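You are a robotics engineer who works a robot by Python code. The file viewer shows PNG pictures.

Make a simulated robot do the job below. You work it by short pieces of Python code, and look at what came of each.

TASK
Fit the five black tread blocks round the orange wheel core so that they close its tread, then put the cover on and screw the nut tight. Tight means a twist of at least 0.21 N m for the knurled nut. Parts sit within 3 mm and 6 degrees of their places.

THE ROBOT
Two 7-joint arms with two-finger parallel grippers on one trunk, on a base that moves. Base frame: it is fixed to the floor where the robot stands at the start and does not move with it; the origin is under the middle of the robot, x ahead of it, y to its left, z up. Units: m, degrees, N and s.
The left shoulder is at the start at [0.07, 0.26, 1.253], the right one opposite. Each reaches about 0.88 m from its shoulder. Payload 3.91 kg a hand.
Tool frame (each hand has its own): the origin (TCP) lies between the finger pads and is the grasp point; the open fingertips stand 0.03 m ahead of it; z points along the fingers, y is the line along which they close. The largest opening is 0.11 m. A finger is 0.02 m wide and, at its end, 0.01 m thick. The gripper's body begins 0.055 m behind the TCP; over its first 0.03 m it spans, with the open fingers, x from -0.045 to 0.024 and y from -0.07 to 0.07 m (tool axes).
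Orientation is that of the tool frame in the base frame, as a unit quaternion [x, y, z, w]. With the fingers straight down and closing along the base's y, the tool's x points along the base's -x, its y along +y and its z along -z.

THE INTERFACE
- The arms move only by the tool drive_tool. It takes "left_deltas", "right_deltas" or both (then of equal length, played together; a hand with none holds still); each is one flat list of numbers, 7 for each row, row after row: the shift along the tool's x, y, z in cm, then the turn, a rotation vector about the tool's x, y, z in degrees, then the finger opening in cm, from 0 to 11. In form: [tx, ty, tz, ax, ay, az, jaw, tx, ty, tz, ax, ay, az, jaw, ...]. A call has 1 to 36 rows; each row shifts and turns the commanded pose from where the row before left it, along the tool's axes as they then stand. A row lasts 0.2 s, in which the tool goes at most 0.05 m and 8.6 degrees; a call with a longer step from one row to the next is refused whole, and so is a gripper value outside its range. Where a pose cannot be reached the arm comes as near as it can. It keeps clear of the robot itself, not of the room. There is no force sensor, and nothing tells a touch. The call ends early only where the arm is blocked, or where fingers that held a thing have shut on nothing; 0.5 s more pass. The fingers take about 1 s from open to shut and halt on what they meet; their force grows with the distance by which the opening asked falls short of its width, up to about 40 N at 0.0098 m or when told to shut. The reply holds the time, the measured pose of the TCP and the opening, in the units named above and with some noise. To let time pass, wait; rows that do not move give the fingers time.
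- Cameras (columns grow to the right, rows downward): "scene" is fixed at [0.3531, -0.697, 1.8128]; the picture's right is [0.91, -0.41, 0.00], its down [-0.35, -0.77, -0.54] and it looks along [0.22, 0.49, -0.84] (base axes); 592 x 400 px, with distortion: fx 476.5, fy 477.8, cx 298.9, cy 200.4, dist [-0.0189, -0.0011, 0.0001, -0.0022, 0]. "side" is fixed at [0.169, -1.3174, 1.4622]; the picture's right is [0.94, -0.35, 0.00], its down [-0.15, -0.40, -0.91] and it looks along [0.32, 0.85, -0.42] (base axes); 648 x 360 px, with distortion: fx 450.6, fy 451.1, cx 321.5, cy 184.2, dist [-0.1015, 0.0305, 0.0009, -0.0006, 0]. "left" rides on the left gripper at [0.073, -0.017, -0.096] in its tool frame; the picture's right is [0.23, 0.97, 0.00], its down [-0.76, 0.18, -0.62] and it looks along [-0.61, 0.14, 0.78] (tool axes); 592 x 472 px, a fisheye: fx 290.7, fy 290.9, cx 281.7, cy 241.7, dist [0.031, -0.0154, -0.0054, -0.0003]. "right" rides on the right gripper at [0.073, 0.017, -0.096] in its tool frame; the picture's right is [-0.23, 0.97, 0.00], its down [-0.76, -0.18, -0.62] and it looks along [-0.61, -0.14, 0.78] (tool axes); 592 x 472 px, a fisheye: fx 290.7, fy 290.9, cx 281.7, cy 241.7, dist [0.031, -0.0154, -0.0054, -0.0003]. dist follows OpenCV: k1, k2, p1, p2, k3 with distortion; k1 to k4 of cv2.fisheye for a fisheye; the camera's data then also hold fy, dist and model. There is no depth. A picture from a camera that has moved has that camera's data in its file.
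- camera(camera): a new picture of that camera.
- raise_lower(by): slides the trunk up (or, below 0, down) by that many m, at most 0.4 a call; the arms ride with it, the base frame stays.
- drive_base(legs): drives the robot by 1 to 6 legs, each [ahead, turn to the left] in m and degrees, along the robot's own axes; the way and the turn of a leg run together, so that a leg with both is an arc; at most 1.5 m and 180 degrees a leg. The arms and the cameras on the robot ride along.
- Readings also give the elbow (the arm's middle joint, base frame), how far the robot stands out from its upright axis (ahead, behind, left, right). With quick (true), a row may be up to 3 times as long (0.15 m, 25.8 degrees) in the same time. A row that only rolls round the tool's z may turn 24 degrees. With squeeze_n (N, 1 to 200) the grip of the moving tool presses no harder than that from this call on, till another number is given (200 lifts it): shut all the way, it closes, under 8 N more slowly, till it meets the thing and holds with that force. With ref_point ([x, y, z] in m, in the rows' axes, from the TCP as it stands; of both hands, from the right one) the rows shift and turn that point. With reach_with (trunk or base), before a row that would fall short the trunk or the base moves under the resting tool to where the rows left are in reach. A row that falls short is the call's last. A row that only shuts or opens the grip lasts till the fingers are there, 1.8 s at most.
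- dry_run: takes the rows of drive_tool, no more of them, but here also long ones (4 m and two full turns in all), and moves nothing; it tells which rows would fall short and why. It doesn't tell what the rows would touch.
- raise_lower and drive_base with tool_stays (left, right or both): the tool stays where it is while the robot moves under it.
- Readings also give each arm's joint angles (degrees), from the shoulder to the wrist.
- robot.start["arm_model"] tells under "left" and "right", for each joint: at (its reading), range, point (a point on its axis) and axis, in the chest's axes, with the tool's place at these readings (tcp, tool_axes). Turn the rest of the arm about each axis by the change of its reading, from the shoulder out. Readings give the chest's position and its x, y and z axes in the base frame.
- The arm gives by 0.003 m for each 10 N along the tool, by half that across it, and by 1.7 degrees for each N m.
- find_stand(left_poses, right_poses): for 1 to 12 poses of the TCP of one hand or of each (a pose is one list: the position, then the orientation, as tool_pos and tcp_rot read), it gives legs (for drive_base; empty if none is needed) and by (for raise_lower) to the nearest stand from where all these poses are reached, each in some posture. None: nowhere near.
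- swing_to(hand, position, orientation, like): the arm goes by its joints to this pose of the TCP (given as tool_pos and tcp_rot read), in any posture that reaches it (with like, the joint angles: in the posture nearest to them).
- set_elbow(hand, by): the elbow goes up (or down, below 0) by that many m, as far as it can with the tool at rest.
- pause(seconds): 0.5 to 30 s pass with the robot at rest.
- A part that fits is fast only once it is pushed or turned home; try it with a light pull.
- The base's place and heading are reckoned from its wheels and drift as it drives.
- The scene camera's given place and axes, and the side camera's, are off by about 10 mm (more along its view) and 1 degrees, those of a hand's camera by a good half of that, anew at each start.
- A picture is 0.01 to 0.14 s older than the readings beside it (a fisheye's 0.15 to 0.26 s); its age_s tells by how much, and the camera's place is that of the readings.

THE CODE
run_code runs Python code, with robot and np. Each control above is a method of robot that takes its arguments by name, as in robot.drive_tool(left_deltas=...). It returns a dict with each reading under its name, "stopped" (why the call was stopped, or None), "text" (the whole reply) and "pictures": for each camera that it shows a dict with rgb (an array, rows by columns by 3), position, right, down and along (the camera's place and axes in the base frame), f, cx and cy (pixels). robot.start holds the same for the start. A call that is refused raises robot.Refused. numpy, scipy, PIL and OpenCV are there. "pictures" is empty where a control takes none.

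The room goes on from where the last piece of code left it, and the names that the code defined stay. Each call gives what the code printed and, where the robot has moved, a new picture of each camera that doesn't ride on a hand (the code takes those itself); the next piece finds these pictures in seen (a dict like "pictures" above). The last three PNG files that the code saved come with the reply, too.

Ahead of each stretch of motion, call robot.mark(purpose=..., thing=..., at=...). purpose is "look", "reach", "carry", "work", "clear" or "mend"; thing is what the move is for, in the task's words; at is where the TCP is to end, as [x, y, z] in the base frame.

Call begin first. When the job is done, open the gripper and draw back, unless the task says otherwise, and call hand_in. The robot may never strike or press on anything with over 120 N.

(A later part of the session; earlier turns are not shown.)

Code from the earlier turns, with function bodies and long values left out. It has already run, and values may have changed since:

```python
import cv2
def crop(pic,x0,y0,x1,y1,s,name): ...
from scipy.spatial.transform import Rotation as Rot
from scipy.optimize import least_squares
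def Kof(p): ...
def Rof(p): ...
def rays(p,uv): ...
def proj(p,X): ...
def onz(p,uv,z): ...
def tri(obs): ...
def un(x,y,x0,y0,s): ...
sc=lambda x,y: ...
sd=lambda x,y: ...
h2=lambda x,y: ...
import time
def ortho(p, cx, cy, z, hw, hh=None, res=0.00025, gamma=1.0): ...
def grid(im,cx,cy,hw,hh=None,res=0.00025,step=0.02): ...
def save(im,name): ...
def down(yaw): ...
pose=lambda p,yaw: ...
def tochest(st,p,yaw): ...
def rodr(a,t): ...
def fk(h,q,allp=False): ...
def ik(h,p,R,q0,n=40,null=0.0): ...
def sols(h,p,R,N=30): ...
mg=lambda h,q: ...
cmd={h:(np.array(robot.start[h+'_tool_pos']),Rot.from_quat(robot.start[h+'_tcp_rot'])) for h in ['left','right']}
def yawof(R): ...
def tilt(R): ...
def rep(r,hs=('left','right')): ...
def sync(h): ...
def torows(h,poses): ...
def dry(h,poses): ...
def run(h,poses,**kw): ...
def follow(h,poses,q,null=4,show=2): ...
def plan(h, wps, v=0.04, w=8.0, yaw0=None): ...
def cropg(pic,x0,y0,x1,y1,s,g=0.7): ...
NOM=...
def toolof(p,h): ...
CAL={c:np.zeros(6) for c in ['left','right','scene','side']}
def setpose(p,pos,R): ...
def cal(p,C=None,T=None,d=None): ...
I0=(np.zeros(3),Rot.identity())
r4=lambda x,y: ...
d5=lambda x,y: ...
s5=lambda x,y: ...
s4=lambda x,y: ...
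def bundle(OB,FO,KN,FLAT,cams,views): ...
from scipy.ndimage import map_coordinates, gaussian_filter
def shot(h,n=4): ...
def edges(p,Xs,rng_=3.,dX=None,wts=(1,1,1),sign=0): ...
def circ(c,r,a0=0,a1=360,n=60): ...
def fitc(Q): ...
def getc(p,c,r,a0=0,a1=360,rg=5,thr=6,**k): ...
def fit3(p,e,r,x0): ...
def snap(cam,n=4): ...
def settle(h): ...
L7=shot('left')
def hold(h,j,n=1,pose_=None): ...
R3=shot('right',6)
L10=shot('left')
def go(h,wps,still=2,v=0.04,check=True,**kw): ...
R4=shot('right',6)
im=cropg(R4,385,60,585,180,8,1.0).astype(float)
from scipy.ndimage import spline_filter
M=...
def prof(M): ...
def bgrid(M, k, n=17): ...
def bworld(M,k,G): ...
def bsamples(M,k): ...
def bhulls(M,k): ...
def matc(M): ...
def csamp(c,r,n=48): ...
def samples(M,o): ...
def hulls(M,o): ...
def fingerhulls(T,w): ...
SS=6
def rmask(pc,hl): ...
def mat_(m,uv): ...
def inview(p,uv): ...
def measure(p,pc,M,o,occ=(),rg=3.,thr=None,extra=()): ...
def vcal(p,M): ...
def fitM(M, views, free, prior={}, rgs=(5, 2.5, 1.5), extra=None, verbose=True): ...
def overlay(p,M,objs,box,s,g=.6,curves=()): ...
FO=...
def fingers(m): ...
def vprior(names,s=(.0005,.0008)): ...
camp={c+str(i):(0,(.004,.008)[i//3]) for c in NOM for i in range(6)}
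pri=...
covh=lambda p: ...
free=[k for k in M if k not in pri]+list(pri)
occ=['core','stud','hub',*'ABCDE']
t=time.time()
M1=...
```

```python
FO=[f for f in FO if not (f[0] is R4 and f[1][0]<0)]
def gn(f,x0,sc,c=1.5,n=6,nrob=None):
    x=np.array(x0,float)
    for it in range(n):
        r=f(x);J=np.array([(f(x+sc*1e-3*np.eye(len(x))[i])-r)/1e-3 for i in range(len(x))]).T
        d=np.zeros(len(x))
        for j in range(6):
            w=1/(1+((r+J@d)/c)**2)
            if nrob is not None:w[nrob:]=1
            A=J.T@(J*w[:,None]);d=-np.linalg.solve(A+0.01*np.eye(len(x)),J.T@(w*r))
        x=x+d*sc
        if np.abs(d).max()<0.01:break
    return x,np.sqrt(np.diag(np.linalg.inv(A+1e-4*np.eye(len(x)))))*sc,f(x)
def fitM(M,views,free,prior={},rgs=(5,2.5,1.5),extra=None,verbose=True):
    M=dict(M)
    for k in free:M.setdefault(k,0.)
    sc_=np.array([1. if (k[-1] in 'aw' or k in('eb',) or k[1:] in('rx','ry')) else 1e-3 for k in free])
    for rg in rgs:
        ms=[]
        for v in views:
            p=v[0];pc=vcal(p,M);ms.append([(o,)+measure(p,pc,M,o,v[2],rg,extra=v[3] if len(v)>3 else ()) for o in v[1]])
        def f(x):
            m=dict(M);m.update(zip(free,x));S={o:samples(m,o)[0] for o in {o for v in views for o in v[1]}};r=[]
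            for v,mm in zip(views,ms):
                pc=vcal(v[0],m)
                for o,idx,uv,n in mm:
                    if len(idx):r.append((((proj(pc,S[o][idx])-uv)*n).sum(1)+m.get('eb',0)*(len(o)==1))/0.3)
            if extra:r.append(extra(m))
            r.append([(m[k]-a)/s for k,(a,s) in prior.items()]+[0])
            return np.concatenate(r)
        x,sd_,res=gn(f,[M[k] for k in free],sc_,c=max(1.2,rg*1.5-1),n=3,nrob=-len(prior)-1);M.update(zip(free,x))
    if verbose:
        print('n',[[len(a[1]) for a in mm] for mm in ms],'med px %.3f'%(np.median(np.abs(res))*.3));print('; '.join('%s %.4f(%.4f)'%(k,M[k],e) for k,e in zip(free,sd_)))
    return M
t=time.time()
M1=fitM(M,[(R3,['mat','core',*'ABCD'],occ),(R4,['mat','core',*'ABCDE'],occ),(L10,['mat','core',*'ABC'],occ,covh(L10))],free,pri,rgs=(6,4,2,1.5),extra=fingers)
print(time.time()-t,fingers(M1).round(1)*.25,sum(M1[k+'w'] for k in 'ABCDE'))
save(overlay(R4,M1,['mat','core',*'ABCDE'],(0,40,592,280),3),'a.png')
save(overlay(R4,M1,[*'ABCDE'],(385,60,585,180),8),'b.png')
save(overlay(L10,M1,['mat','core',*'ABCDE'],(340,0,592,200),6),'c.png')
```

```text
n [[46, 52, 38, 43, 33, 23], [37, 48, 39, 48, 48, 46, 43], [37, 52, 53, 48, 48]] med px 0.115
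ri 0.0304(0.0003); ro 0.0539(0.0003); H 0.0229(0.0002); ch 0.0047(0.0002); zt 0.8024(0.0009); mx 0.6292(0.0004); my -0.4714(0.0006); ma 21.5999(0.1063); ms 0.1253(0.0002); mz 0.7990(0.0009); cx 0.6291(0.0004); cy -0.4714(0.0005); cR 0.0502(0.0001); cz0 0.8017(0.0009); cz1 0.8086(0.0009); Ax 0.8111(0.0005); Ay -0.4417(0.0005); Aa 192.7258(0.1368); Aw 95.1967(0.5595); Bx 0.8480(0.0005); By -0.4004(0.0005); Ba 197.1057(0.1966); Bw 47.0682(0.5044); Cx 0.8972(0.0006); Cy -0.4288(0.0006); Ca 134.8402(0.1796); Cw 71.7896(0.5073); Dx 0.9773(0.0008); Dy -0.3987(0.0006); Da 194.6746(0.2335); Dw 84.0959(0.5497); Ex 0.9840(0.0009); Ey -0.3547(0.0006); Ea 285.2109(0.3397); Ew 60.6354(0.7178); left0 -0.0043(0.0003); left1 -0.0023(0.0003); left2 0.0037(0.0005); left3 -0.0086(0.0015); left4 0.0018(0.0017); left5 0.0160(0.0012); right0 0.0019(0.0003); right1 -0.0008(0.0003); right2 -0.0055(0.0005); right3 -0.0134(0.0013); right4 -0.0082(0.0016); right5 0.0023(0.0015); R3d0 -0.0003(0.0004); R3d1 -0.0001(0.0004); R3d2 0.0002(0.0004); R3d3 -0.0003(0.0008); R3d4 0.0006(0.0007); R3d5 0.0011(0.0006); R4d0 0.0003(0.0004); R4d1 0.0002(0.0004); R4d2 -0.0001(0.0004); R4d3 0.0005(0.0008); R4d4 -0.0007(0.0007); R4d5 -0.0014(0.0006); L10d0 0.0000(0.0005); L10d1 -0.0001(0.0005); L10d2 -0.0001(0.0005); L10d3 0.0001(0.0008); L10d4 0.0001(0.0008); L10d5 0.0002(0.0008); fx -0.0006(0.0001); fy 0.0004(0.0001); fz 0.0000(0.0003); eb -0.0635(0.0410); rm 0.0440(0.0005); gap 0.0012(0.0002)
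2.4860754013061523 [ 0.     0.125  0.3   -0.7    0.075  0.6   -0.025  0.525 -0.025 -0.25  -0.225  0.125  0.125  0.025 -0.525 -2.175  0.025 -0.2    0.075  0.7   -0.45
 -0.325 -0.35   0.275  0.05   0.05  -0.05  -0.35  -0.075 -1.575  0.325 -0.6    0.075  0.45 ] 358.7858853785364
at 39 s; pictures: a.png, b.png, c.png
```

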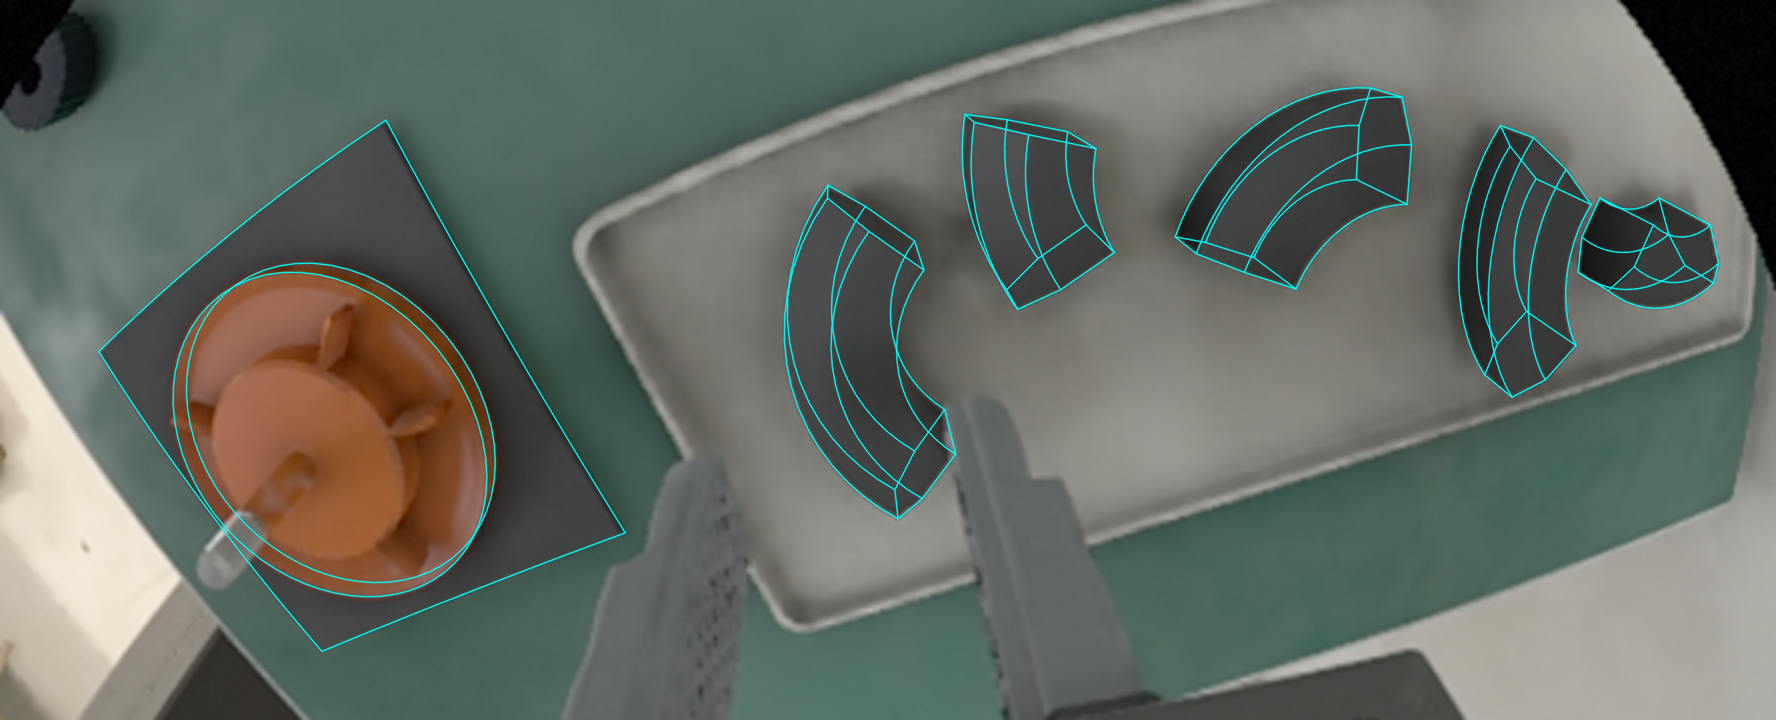

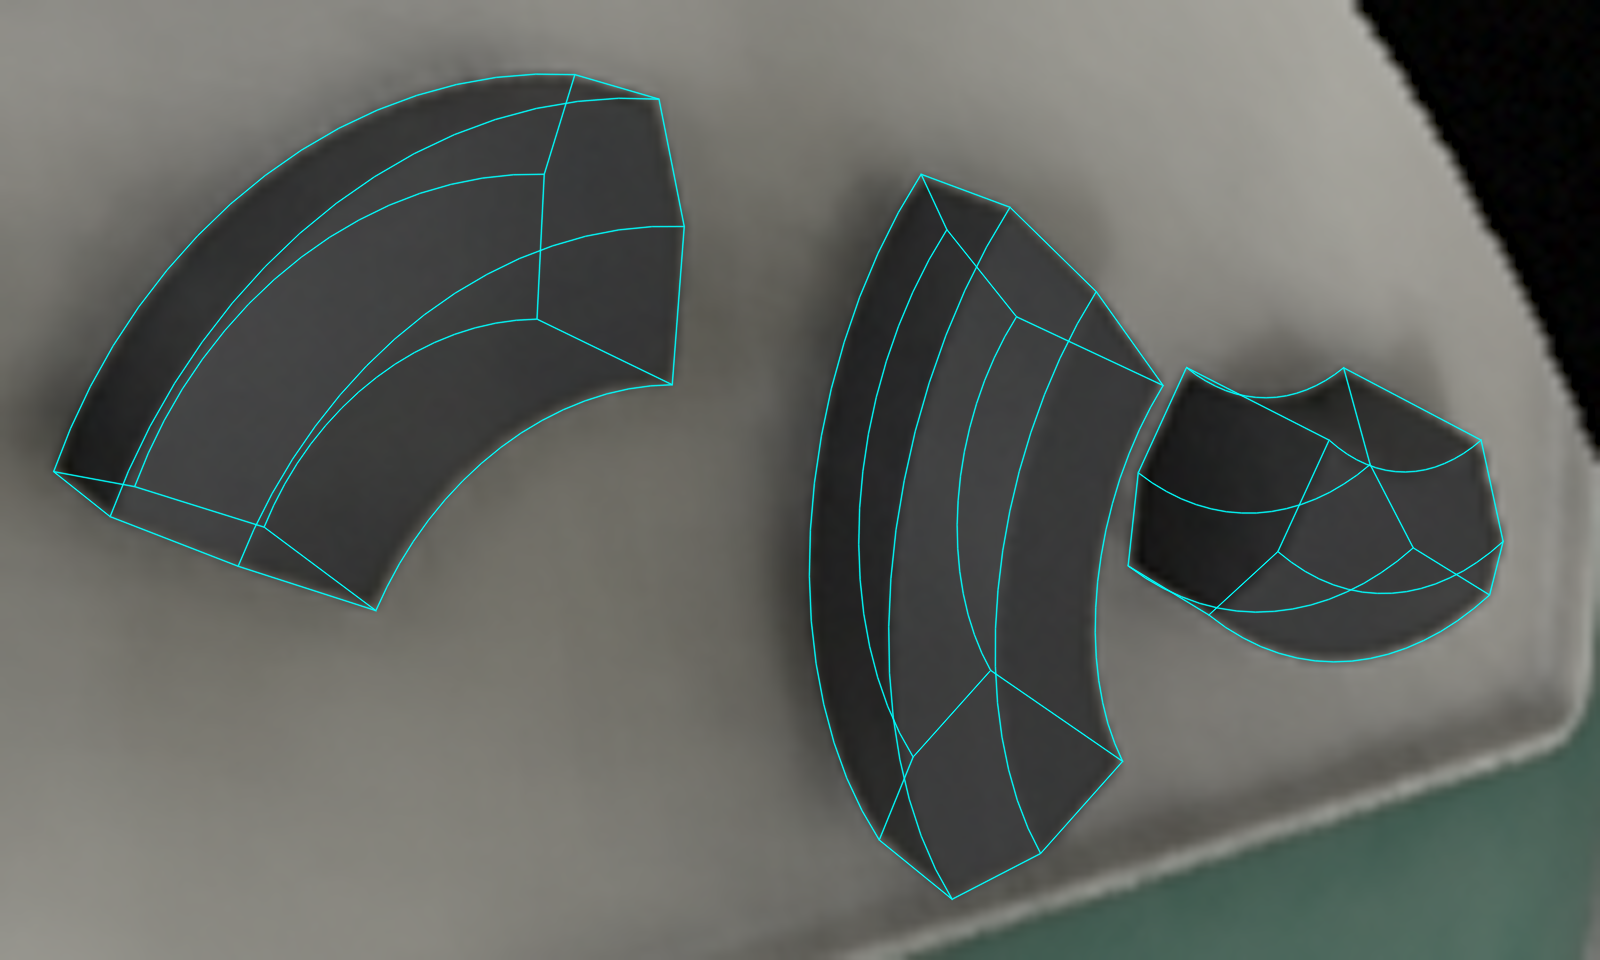

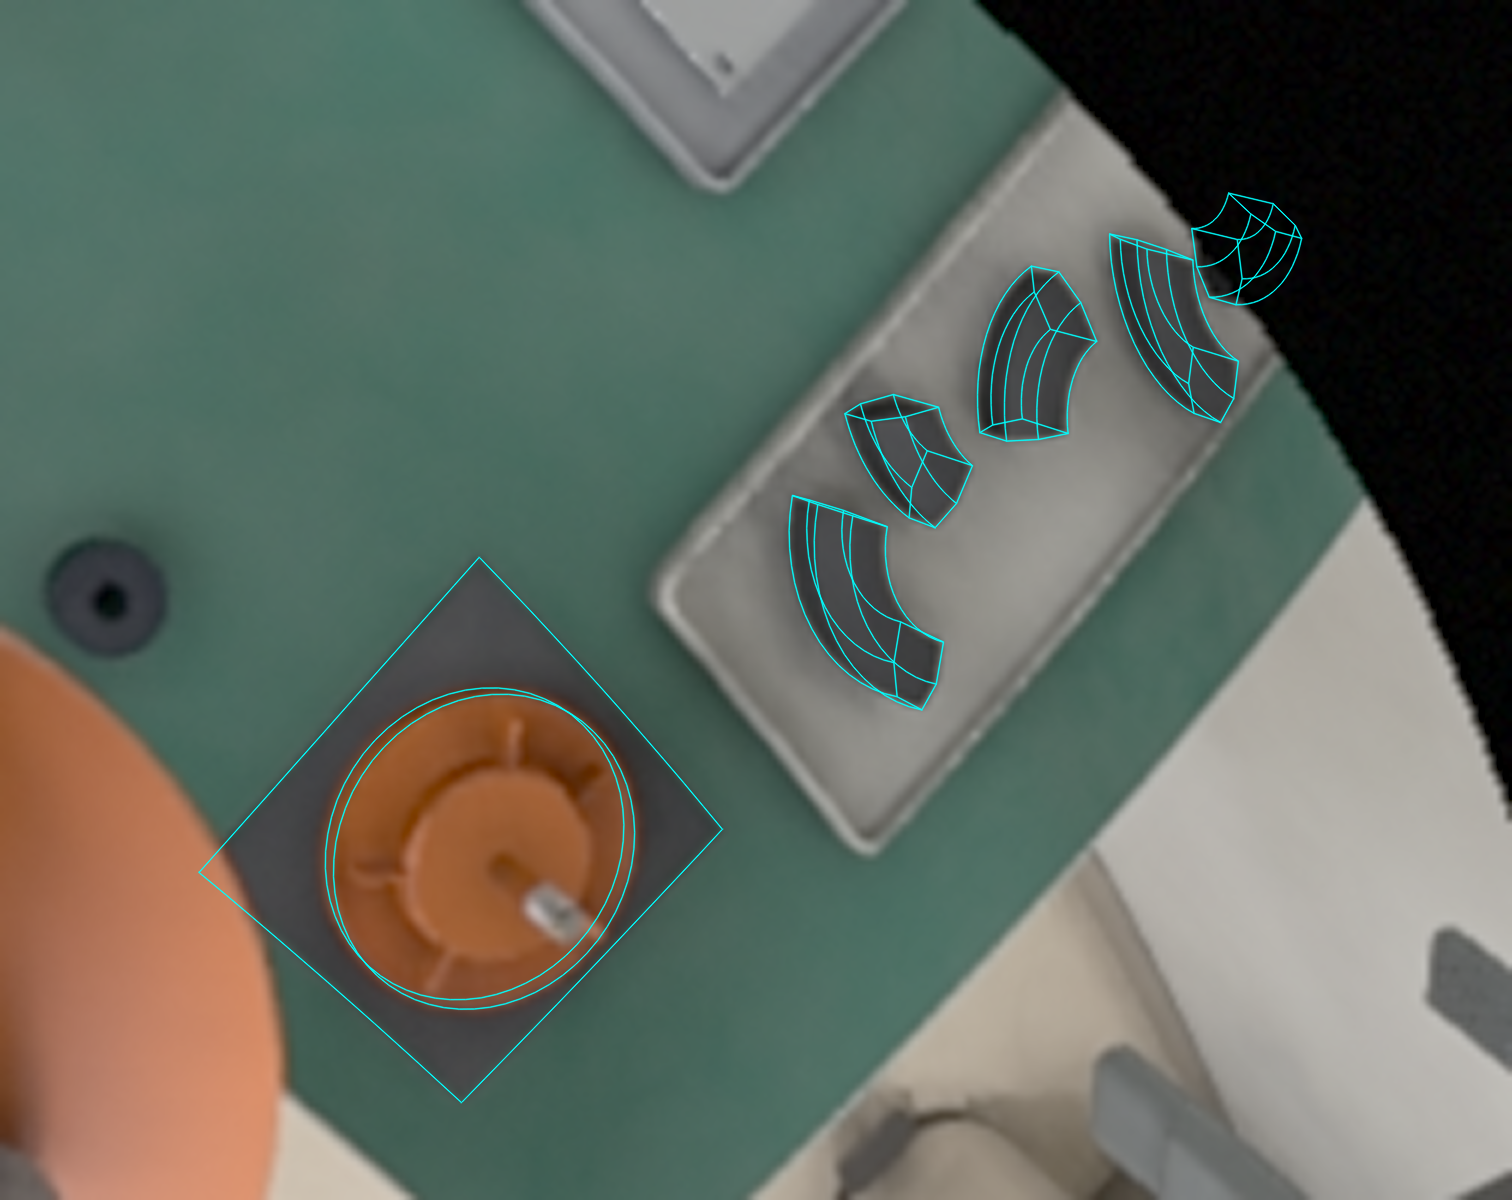

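```python
M=M1
for k,w_ in zip('ABCDE',(96,48,72,84,60)):M[k+'w']=w_
free=[k for k in free if k[-1]!='w']
M=fitM(M,[(R3,['mat','core',*'ABCD'],occ),(R4,['mat','core',*'ABCDE'],occ),(L10,['mat','core',*'ABC'],occ,covh(L10))],free,pri,rgs=(1.5,1.5),extra=fingers)
for c in NOM:CAL[c]=np.array([M[c+str(i)] for i in range(6)])
q3,q4,ql=vcal(R3,M),vcal(R4,M),vcal(L10,M)
c9=lambda x,y:un(x,y,45,115,9);c8=lambda x,y:un(x,y,120,65,8);c6=lambda x,y:un(x,y,340,0,6)
cc=np.array([M['cx'],M['cy']])
def ring(p,uv):
    s=least_squares(lambda x:np.linalg.norm(onz(p,uv,x[1])[:,:2]-cc,axis=1)-x[0],[.03,.81]);return s.x,(s.fun*1000).round(1)
print('top',ring(q4,[c9(*a) for a in [(340,440),(420,425),(500,432),(600,480),(690,560),(760,670),(795,770),(260,750),(300,830),(500,980)]]))
for z in (.803,.805,.807):print('base',z,np.linalg.norm(onz(q4,[c9(*a) for a in [(375,400),(430,370),(490,358),(545,358),(853,690),(852,760),(835,820)]],z)[:,:2]-cc,axis=1))
for z in (.814,.816,.818):print('chamf',z,np.linalg.norm(onz(q4,[c9(*a) for a in [(400,403),(460,402),(520,412),(620,465),(235,640),(700,980)]],z)[:,:2]-cc,axis=1))
for nm,o in dict(r1=[(q4,c9(577,285)),(q3,c8(522,400)),(ql,c6(514,722))],r2=[(q4,c9(888,582)),(q3,c8(742,497)),(ql,c6(608,778))],r3=[(q4,c9(843,1050)),(q3,c8(757,798)),(ql,c6(607,940))],r4=[(q3,c8(452,902)),(ql,c6(434,990))],r5=[(q4,c9(113,590)),(q3,c8(277,697)),(ql,c6(358,880))],stud=[(q4,c9(238,1040)),(q3,c8(447,793)),(ql,c6(566,923))],nut=[(q3,un(289,290,0,0,3)),(ql,c6(110,601))]).items():
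    X,e=tri(o);d=X[:2]-cc;print(nm,X,'r %.4f ang %.1f'%(np.hypot(*d),np.degrees(np.arctan2(d[1],d[0]))%360),np.linalg.norm(e,axis=1))
def polar(p,z,c=None,r0=.02,r1=.06,g=.6):
    c=cc if c is None else c
    a,rr=np.meshgrid(np.radians(np.arange(0,360,.25)),np.arange(r0,r1,.0002))
    uv=proj(p,np.c_[c[0]+(rr*np.cos(a)).ravel(),c[1]+(rr*np.sin(a)).ravel(),np.full(a.size,z)]).reshape(a.shape+(2,)).astype(np.float32)
    im=(255*(np.clip(cv2.remap(p['rgb'].astype(np.float32),uv[...,0],uv[...,1],cv2.INTER_CUBIC),0,255)/255)**g).astype(np.uint8)
    for d in range(0,360,10):cv2.line(im,(d*4,0),(d*4,8),(0,255,255));cv2.putText(im,str(d),(d*4-8,20),0,.33,(255,255,0))
    return im
save(np.vstack([polar(p,.8165) for p in (q3,q4,ql)]),'a.png')
```

```text
n [[46, 52, 37, 42, 33, 23], [37, 48, 39, 47, 48, 48, 48], [37, 51, 54, 48, 48]] med px 0.118
ri 0.0306(0.0002); ro 0.0541(0.0002); H 0.0228(0.0002); ch 0.0046(0.0002); zt 0.8027(0.0009); mx 0.6289(0.0004); my -0.4716(0.0006); ma 21.6180(0.1023); ms 0.1253(0.0002); mz 0.7993(0.0009); cx 0.6289(0.0004); cy -0.4715(0.0005); cR 0.0501(0.0001); cz0 0.8019(0.0009); cz1 0.8091(0.0009); Ax 0.8110(0.0004); Ay -0.4417(0.0005); Aa 192.7737(0.1350); Bx 0.8478(0.0005); By -0.4004(0.0005); Ba 197.1711(0.1983); Cx 0.8969(0.0006); Cy -0.4289(0.0005); Ca 134.9933(0.1647); Dx 0.9768(0.0007); Dy -0.3987(0.0006); Da 194.6112(0.2129); Ex 0.9829(0.0008); Ey -0.3546(0.0006); Ea 285.3190(0.3174); left0 -0.0041(0.0003); left1 -0.0023(0.0003); left2 0.0037(0.0005); left3 -0.0087(0.0015); left4 0.0005(0.0017); left5 0.0158(0.0012); right0 0.0022(0.0003); right1 -0.0005(0.0002); right2 -0.0054(0.0005); right3 -0.0113(0.0012); right4 -0.0094(0.0016); right5 0.0021(0.0014); R3d0 -0.0001(0.0004); R3d1 -0.0001(0.0004); R3d2 0.0001(0.0004); R3d3 -0.0003(0.0008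); R3d4 0.0007(0.0007); R3d5 0.0014(0.0006); R4d0 0.0000(0.0004); R4d1 0.0001(0.0004); R4d2 -0.0000(0.0004); R4d3 0.0006(0.0008); R4d4 -0.0009(0.0007); R4d5 -0.0016(0.0006); L10d0 0.0001(0.0005); L10d1 0.0000(0.0005); L10d2 -0.0001(0.0005); L10d3 0.0001(0.0008); L10d4 0.0001(0.0008); L10d5 0.0003(0.0007); fx -0.0006(0.0001); fy 0.0004(0.0001); fz 0.0000(0.0003); eb -0.0634(0.0406); rm 0.0443(0.0004); gap 0.0016(0.0001)
top (array([0.0289, 0.8185]), array([ 0.5,  0. ,  0.1, -0.3, -0.4, -0.3,  0.6, -0.2,  0.1, -0.2]))
base 0.803 [0.0298 0.029  0.0284 0.0282 0.0285 0.0291 0.0299]
base 0.805 [0.0297 0.0294 0.0291 0.0292 0.0294 0.0297 0.03  ]
base 0.807 [0.0297 0.0298 0.0299 0.0302 0.0303 0.0303 0.0302]
chamf 0.814 [0.0296 0.0289 0.0286 0.0276 0.0322 0.0317]
chamf 0.816 [0.0302 0.0298 0.0298 0.0291 0.0307 0.0308]
chamf 0.818 [0.0309 0.0308 0.031  0.0306 0.0293 0.03  ]
r1 [ 0.6491 -0.4327  0.8172] r 0.0438 ang 62.5 [0.5831 0.3    0.2236]
r2 [ 0.6709 -0.4615  0.8173] r 0.0432 ang 13.4 [1.0817 0.5    0.3162]
r3 [ 0.6522 -0.5063  0.8208] r 0.0419 ang 303.9 [3.178  2.184  1.3928]
r4 [ 0.5949 -0.4971  0.8199] r 0.0426 ang 217.0 [0.1 0.1]
r5 [ 0.5873 -0.4543  0.8168] r 0.0450 ang 157.5 [0.9487 0.5    0.1414]
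stud [ 0.6285 -0.471   0.8632] r 0.0006 ang 130.3 [1.2083 0.3606 0.5385]
nut [ 0.559  -0.348   0.8147] r 0.1419 ang 119.5 [0.7 0.6]
at 39 s; pictures: a.png
```

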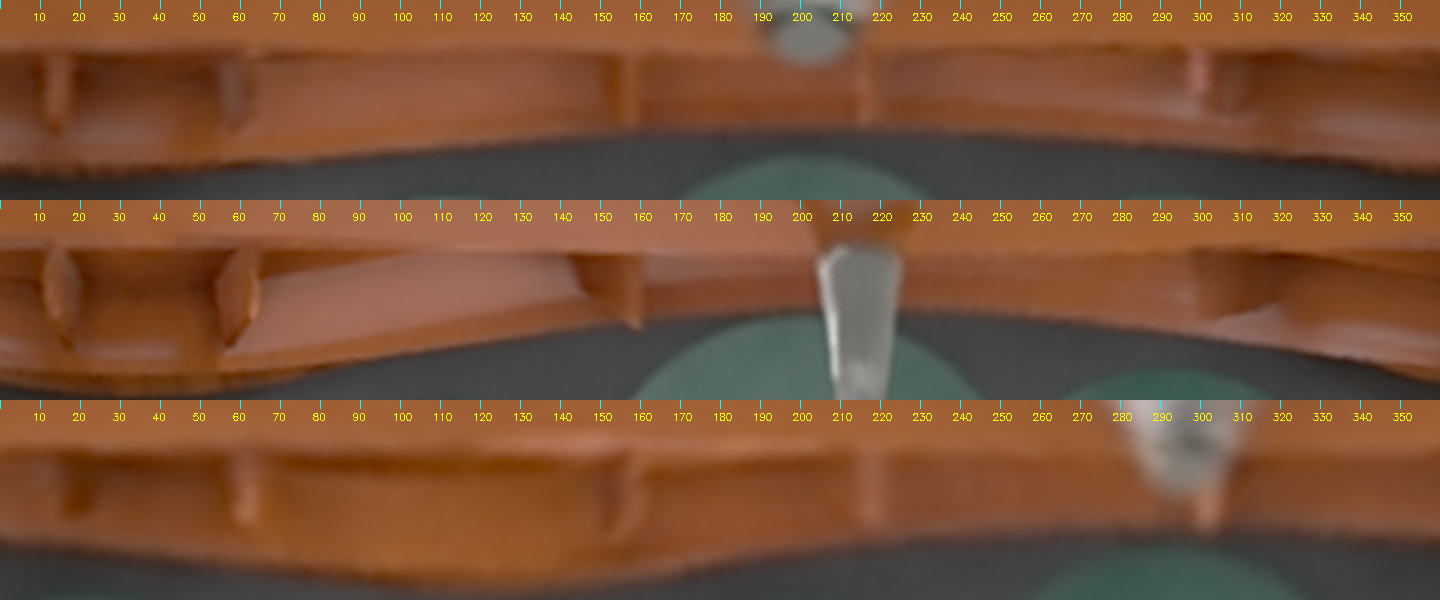

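```python
RIB0=13.0;SLOT=dict(B=24,A=96,E=174,D=246,C=324);ZF=0.8068
RG=0.0416
def Tof(p,M):
    d=np.array([M.get(p.get('name','')+'d'+str(i),0) for i in range(6)]);return p['T'][0]+d[:3],Rot.from_rotvec(d[3:])*p['T'][1]
def wrap(a):return (a+180)%360-180
def tocmd(p,M,X,yaw):
    tp,tR=Tof(p,M);return p['cmd'][0]+(np.array(X)-tp),yaw+wrap(yawof(p['cmd'][1])-yawof(tR))
er=lambda a:np.array([np.cos(np.radians(a)),np.sin(np.radians(a)),0])
def grasp_pt(M,k):return np.array([M[k+'x'],M[k+'y'],M['zt']+0.0423])+RG*er(M[k+'a'])
def intool(p,M,k):
    tp,tR=Tof(p,M);g=bworld(M,k,np.array([[RG,0,0.]]))[0];return (tR.inv().apply(g-tp)*1000).round(2),round((M[k+'a']-yawof(tR))%180-90,2)
X,yw=tocmd(R4,M,grasp_pt(M,'A'),M['Aa']+90);print(X,yw)
r=go('right',[(X[0],X[1],0.868,yw,3.8,0.02),(*X,yw,3.8,0.012)],still=1)
R5=shot('right');R5['name']='R5'
M5=fitM(M,[(R5,['A'],occ)],['Ax','Ay','Aa'],rgs=(4,2,1.5));print(intool(R5,M5,'A'))
save(overlay(R5,M5,['core','mat',*'ABCDE'],(0,40,592,300),3),'a.png')
```

```text
[ 0.772  -0.4519  0.8454] 282.6842501488562
t 39.9 stopped None
right [0.7714, -0.451, 0.8454] yaw -77.25 tilt [-0.32 -0.04] w 0.0375 q [78.6, 16.2, -125.6, 99.9, -52.9, -16.8, -57.2] | cmd [ 0.772  -0.4519  0.8454] -77.32
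frame drift [0.06 0.07 0.07] [0. 0. 0.]
shot right cam-tool [ 0.7722 -0.4526  0.8461] -77.23 [-0.38 -0.02]
n [[33]] med px 0.260
Ax 0.8113(0.0000); Ay -0.4397(0.0001); Aa 193.5746(0.1344)
(array([ 2.42, -0.12, 43.11]), np.float64(0.82))
at 40 s; pictures: scene, side, a.png
```

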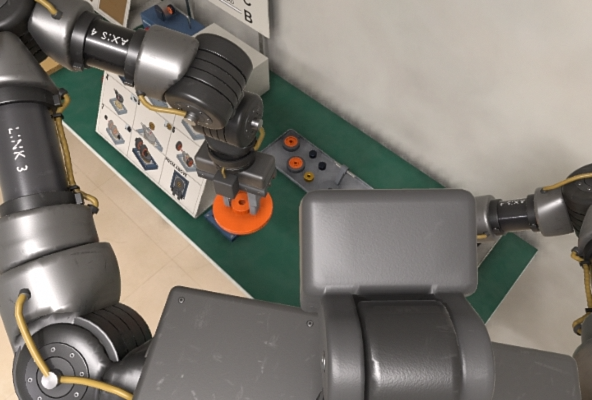

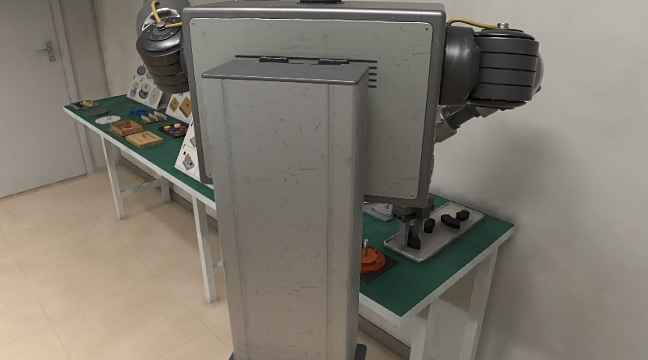

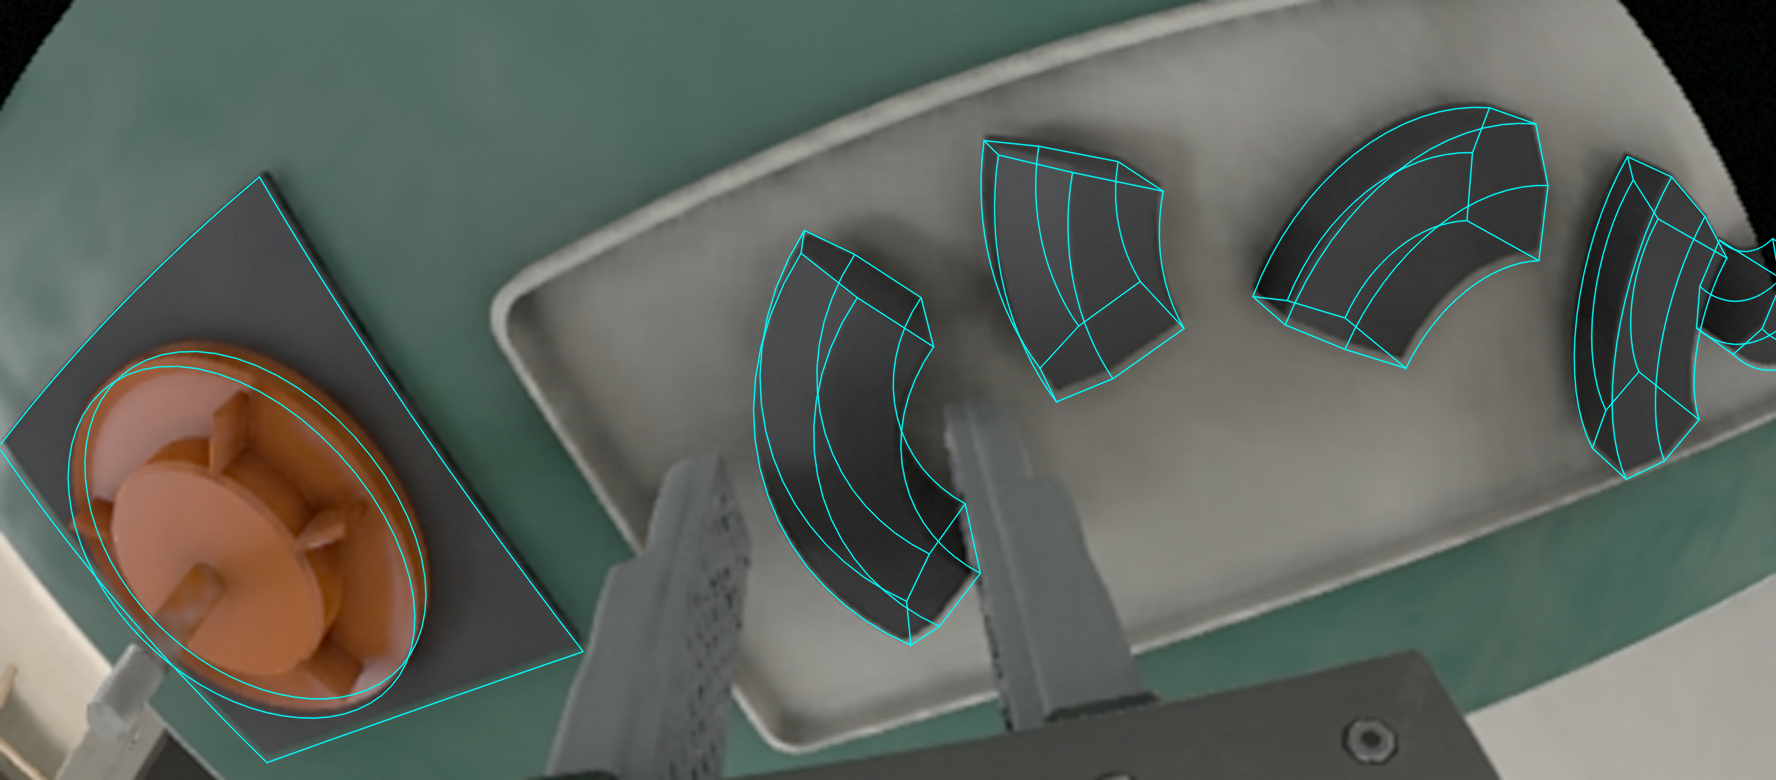

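```python
def locate(p,M,objs,occ_,extra=(),s=(.002,.001),rgs=(5,2.5,1.5)):
    pr=vprior([p['name']],s);return fitM(M,[(p,objs,occ_,extra)],list(pr),pr,rgs=rgs)
M=locate(R5,M,['mat','core',*'ABCD'],occ);print(Tof(R5,M)[0],intool(R5,M,'A'))
r=run('right',hold('right',0,2),squeeze_n=20)
R6=shot('right');R6['name']='R6'
M=locate(R6,M,['mat','core',*'BCD'],occ);print(Tof(R6,M)[0])
def held(p,M,k,occ_,rgs=(5,2.5,1.5)):
    a=k.lower();M=dict(M)
    for s in 'xyaw':M[a+s]=M[k+s]
    M[a+'z']=M['zt'];pr={a+'z':(M['zt'],.001),a+'rx':(0,1.5),a+'ry':(0,1.5)}
    M=fitM(M,[(p,[a],[o for o in occ_ if o!=k])],[a+'x',a+'y',a+'a']+list(pr),pr,rgs=rgs);print('in tool',intool(p,M,a));return M
M=held(R6,M,'A',occ)
save(overlay(R6,M,['core','mat',*'aBCDE'],(0,40,592,300),3),'a.png');print(r['left_width'])
```

```text
n [[26, 46, 39, 44, 48, 40]] med px 0.141
R5d0 -0.0002(0.0000); R5d1 -0.0009(0.0000); R5d2 0.0019(0.0000); R5d3 0.0004(0.0007); R5d4 0.0022(0.0003); R5d5 0.0005(0.0002)
[ 0.7716 -0.4527  0.8476] (array([ 1.93, -0.39, 45.  ]), np.float64(-0.02))
t 41.1 stopped None
right [0.7717, -0.4513, 0.8451] yaw -77.18 tilt [-0.2  0.3] w 0.0242 q [78.5, 16.4, -125.6, 100.1, -52.8, -17.3, -57.3] | cmd [ 0.772  -0.4519  0.8454] -77.32
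frame drift [0.06 0.06 0.05] [0. 0. 0.]
shot right cam-tool [ 0.7727 -0.4525  0.8446] -77.25 [-0.22  0.32]
n [[29, 46, 40, 48, 40]] med px 0.143
R6d0 -0.0003(0.0000); R6d1 -0.0006(0.0000); R6d2 0.0005(0.0000); R6d3 0.0003(0.0007); R6d4 0.0011(0.0003); R6d5 0.0009(0.0002)
[ 0.7719 -0.4525  0.8454]
n [[21]] med px 0.080
ax 0.8121(0.0001); ay -0.4441(0.0002); aa 189.5055(0.1607); az 0.8028(0.0004); arx -0.8545(0.7518); ary -0.0732(0.5296)
in tool (array([ 1.57, -0.31, 42.54]), np.float64(-3.33))
0.0352
at 41 s; pictures: scene, side, a.png
```

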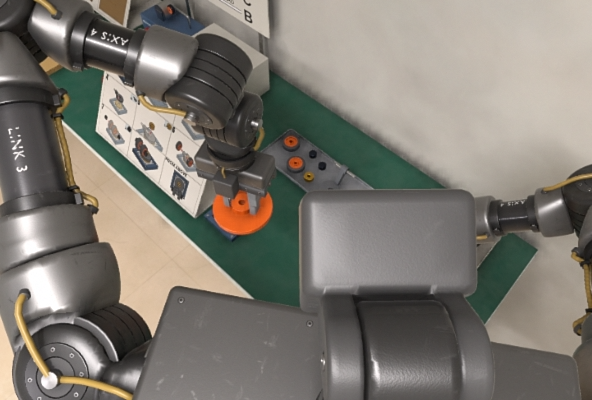

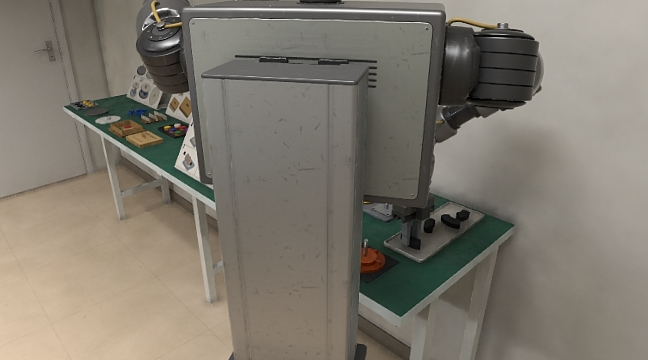

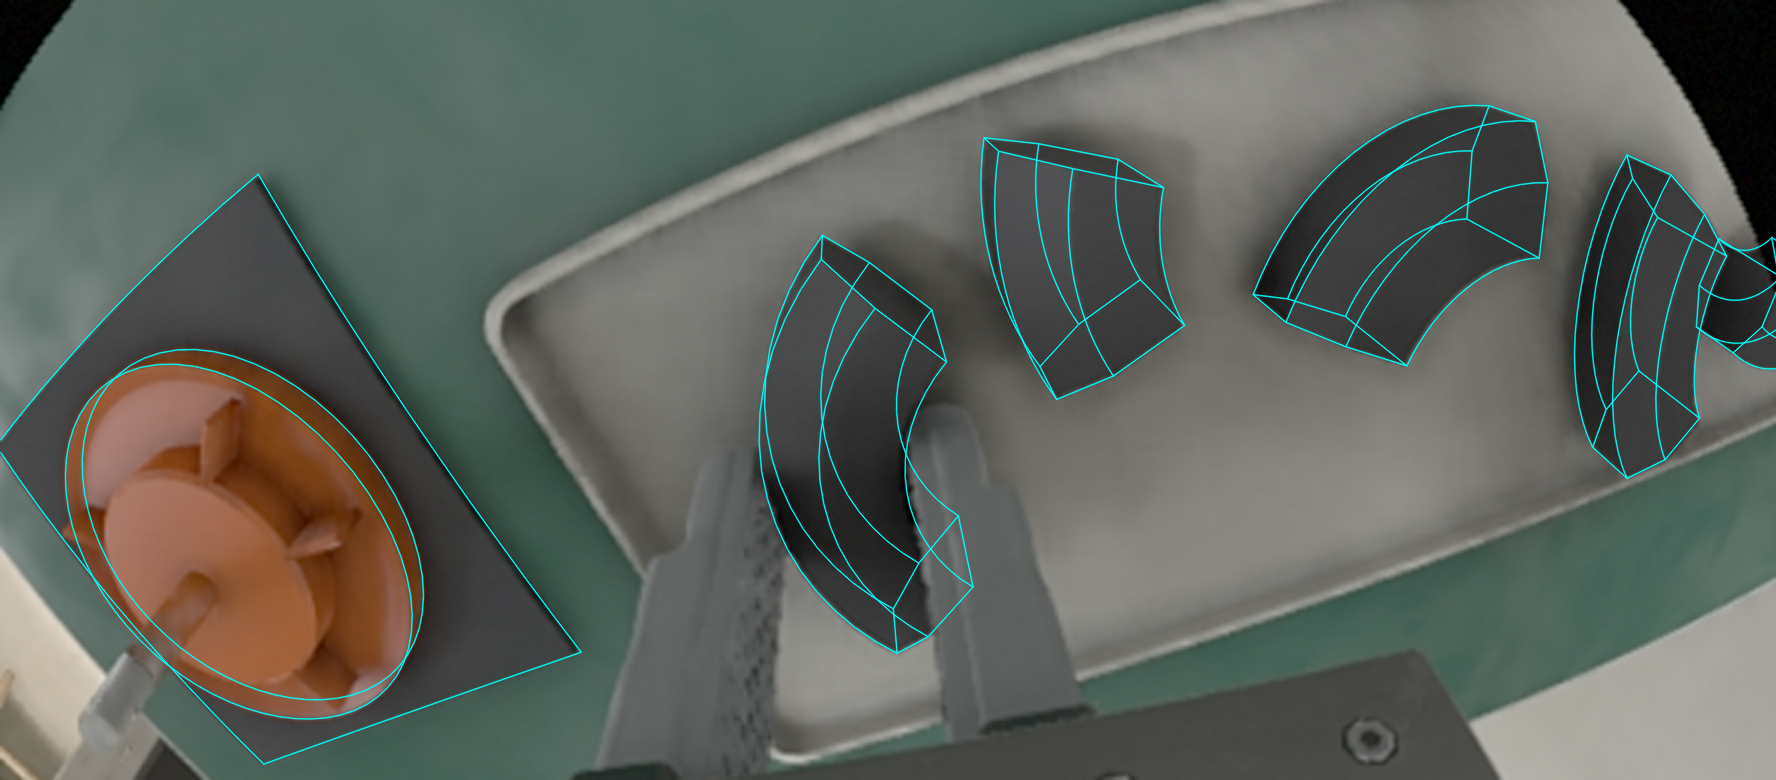

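```python
def blockT(M,a):
    O=bworld(M,a,np.array([[0,0,0.],[1,0,0],[0,1,0],[0,0,1]]));return O[0],Rot.from_matrix((O[1:]-O[0]).T)
def ingrip(p,M,a):
    tp,tR=Tof(p,M);o,R=blockT(M,a);return tR.inv().apply(o-tp),tR.inv()*R
def place_pose(M,k,G,dr,dz,near):
    ang=RIB0+SLOT[k];x=(down(0)*G[1]).apply([1,0,0]);yw=near+wrap(ang-np.degrees(np.arctan2(x[1],x[0]))-near)
    g=G[0]+G[1].apply([RG,0,0.004])
    return np.array([M['cx'],M['cy'],ZF+dz+0.004])+(RG+dr)*er(ang)-down(yw).apply(g),yw
def setheld(M,p,a,G):
    M=dict(M);tp,tR=Tof(p,M);R=tR*G[1];x=R.apply([1,0,0]);ang=np.degrees(np.arctan2(x[1],x[0]));Rz=Rot.from_euler('z',ang,degrees=True)
    rv=(Rz.inv()*R).as_rotvec(degrees=True);c=np.array([.04,0,.009]);o=tp+tR.apply(G[0])+R.apply(c)-Rz.apply(c)
    M.update({a+'x':o[0],a+'y':o[1],a+'z':o[2],a+'a':ang,a+'rx':rv[0],a+'ry':rv[1]});return M
def corecurves(M):
    c=np.array([M['cx'],M['cy'],0]);cs=[circ(c+[0,0,.8186],.0289),circ(c+[0,0,.863],.0045,n=16)]
    for a in RIB0+np.array([0,48,144,204,288]):cs.append(np.array([c+.03*er(a)+[0,0,.818],c+.0435*er(a)+[0,0,.818],c+.0435*er(a)+[0,0,ZF]]))
    return cs
GA=ingrip(R6,M,'a');X,yw=place_pose(M,'A',GA,.003,.023,200);print(X,yw)
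robot.mark(purpose='carry',thing='longest tread block',at=[float(x) for x in place_pose(M,'A',GA,0,.001,200)[0]])
p0=cmd['right'][0]
r=go('right',[(p0[0]-.002,p0[1],.875,281,0,.02),(.70,-.425,.905,245,0,.03),(X[0]+.008,X[1]+.008,.895,yw+6,0,.025),(*X,yw,0,.015)],still=3)
R7=shot('right');R7['name']='R7'
M=setheld(M,R7,'a',GA)
save(overlay(R7,M,['core','mat','a'],(110,30,470,300),4,curves=corecurves(M)),'a.png')
```

```text
[ 0.613  -0.4302  0.8723] 202.3307829621498
t 45.0 stopped None
right [0.6143, -0.4308, 0.8723] yaw -157.51 tilt [ 0.02 -0.11] w 0.0243 q [74.5, -3.1, -116.8, 101.9, -67.6, -20.4, 46.2] | cmd [ 0.613  -0.4302  0.8723] -157.67
frame drift [0.05 0.03 0.04] [0. 0. 0.]
shot right cam-tool [ 0.6146 -0.4316  0.8717] -157.46 [0.07 0.08]
at 45 s; pictures: scene, side, a.png
```

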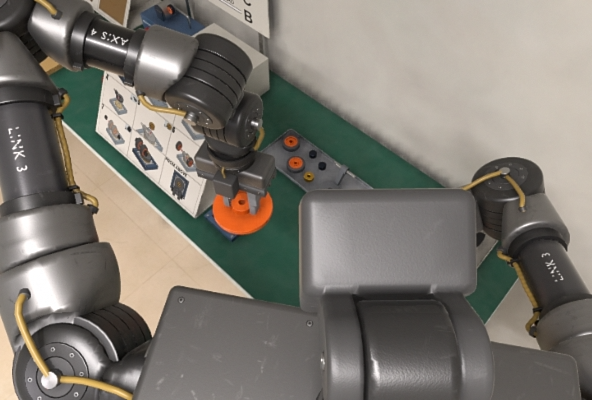

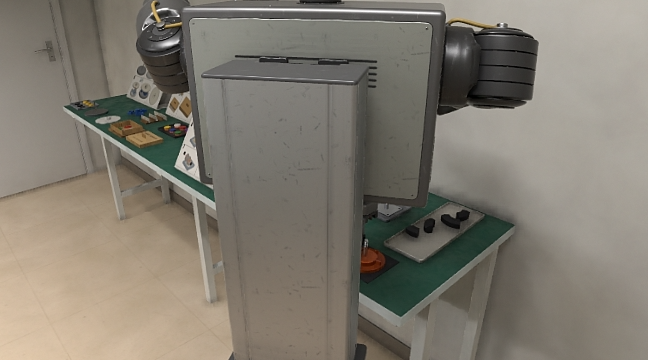

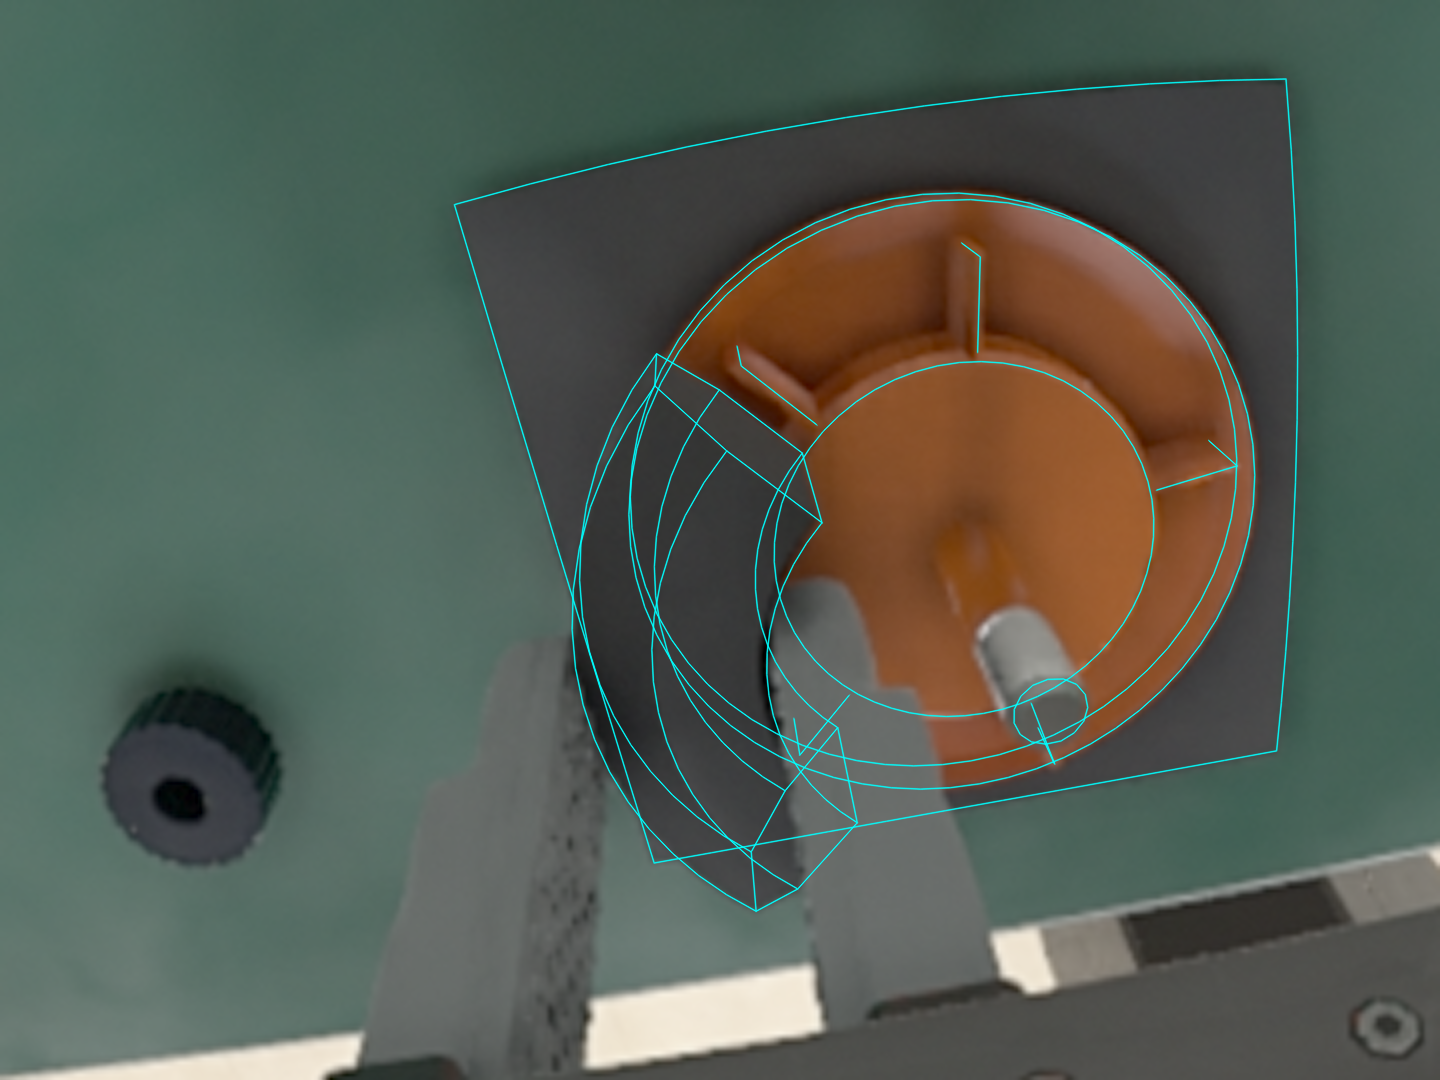

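```python
pri={**camp,**vprior(['R3','R4','L10','R6','R7']),'fx':(0,.0005),'fy':(0,.0005),'fz':(0,.0003),'eb':(0,.15),'rm':(.044,.0005),'gap':(.0015,.001)}
free=['ri','ro','H','ch','zt','mx','my','ma','ms','mz','cx','cy','cR','cz0','cz1']+[k+s for k in 'ABCDE' for s in 'xya']+list(pri)
VIEWS=[(R3,['mat','core',*'ABCD'],occ),(R4,['mat','core',*'ABCDE'],occ),(L10,['mat','core',*'ABC'],occ,covh(L10)),(R6,['mat','core',*'BCD'],occ),(R7,['mat','core'],['core','stud','hub'],bhulls(M,'a'))]
M=fitM(M,VIEWS,free,pri,rgs=(3,1.5,1.5),extra=fingers)
for c in NOM:CAL[c]=np.array([M[c+str(i)] for i in range(6)])
M=held(R6,M,'A',occ);GA=ingrip(R6,M,'a');M=setheld(M,R7,'a',GA);print(GA[0])
cc=np.array([M['cx'],M['cy']]);q7=vcal(R7,M);q6=vcal(R6,M);q4=vcal(R4,M);q3=vcal(R3,M);ql=vcal(L10,M)
save(cv2.resize(np.vstack([np.roll(polar(p,z),280,1)[:,:720] for p,z in ((q7,.8175),(q7,.807),(q6,.8175))]),None,fx=2,fy=2),'a.png')
save(overlay(R7,M,['core','a'],(240,65,440,265),6,curves=corecurves(M)),'b.png')
save(cropg(R7,270,70,440,220,8,.7),'c.png')
print('nut',tri([(q3,un(289,290,0,0,3)),(ql,c6(110,601)),(q7,un(180,801,110,30,4))]))
```

```text
n [[46, 52, 39, 43, 34, 23], [37, 48, 40, 47, 48, 48, 47], [37, 51, 54, 48, 48], [29, 46, 40, 48, 40], [27, 32]] med px 0.130
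ri 0.0307(0.0001); ro 0.0541(0.0002); H 0.0228(0.0002); ch 0.0046(0.0002); zt 0.8027(0.0007); mx 0.6290(0.0003); my -0.4713(0.0004); ma 21.6149(0.0861); ms 0.1254(0.0002); mz 0.7992(0.0006); cx 0.6290(0.0003); cy -0.4712(0.0004); cR 0.0501(0.0001); cz0 0.8020(0.0006); cz1 0.8090(0.0006); Ax 0.8112(0.0003); Ay -0.4414(0.0004); Aa 192.8222(0.1320); Bx 0.8481(0.0004); By -0.4000(0.0004); Ba 197.2418(0.1489); Cx 0.8970(0.0004); Cy -0.4288(0.0004); Ca 134.9690(0.1262); Dx 0.9771(0.0006); Dy -0.3983(0.0005); Da 194.6088(0.1660); Ex 0.9829(0.0006); Ey -0.3542(0.0005); Ea 285.3903(0.3064); left0 -0.0042(0.0003); left1 -0.0023(0.0002); left2 0.0037(0.0004); left3 -0.0085(0.0014); left4 0.0010(0.0015); left5 0.0157(0.0011); right0 0.0020(0.0002); right1 -0.0005(0.0002); right2 -0.0054(0.0004); right3 -0.0111(0.0009); right4 -0.0078(0.0010); right5 0.0015(0.0013); R3d0 -0.0000(0.0003); R3d1 -0.0001(0.0003); R3d2 0.0001(0.0003); R3d3 -0.0004(0.0007); R3d4 0.0006(0.0007); R3d5 0.0010(0.0005); R4d0 0.0002(0.0003); R4d1 0.0003(0.0003); R4d2 -0.0000(0.0003); R4d3 0.0006(0.0007); R4d4 -0.0014(0.0006); R4d5 -0.0019(0.0005); L10d0 0.0001(0.0005); L10d1 0.0001(0.0004); L10d2 -0.0000(0.0005); L10d3 0.0001(0.0008); L10d4 0.0001(0.0008); L10d5 0.0003(0.0007); R6d0 -0.0002(0.0003); R6d1 -0.0003(0.0003); R6d2 0.0005(0.0003); R6d3 0.0000(0.0007); R6d4 0.0006(0.0006); R6d5 0.0006(0.0005); R7d0 -0.0000(0.0003); R7d1 0.0001(0.0003); R7d2 -0.0005(0.0003); R7d3 0.0002(0.0008); R7d4 0.0000(0.0008); R7d5 0.0001(0.0007); fx -0.0005(0.0001); fy 0.0004(0.0001); fz 0.0000(0.0003); eb -0.0502(0.0344); rm 0.0445(0.0003); gap 0.0016(0.0001)
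n [[22]] med px 0.071
ax 0.8123(0.0001); ay -0.4438(0.0002); aa 189.5145(0.1598); az 0.8028(0.0004); arx -1.2332(0.7396); ary -0.1499(0.5074)
in tool (array([ 1.62, -0.27, 42.53]), np.float64(-3.31))
[-0.0008  0.0413  0.0425]
nut (array([ 0.5593, -0.348 ,  0.8133]), [array([ 0.8, -1. ]), array([-0.1,  0.4]), array([-0.2,  1.4])])
at 45 s; pictures: a.png, b.png, c.png
```

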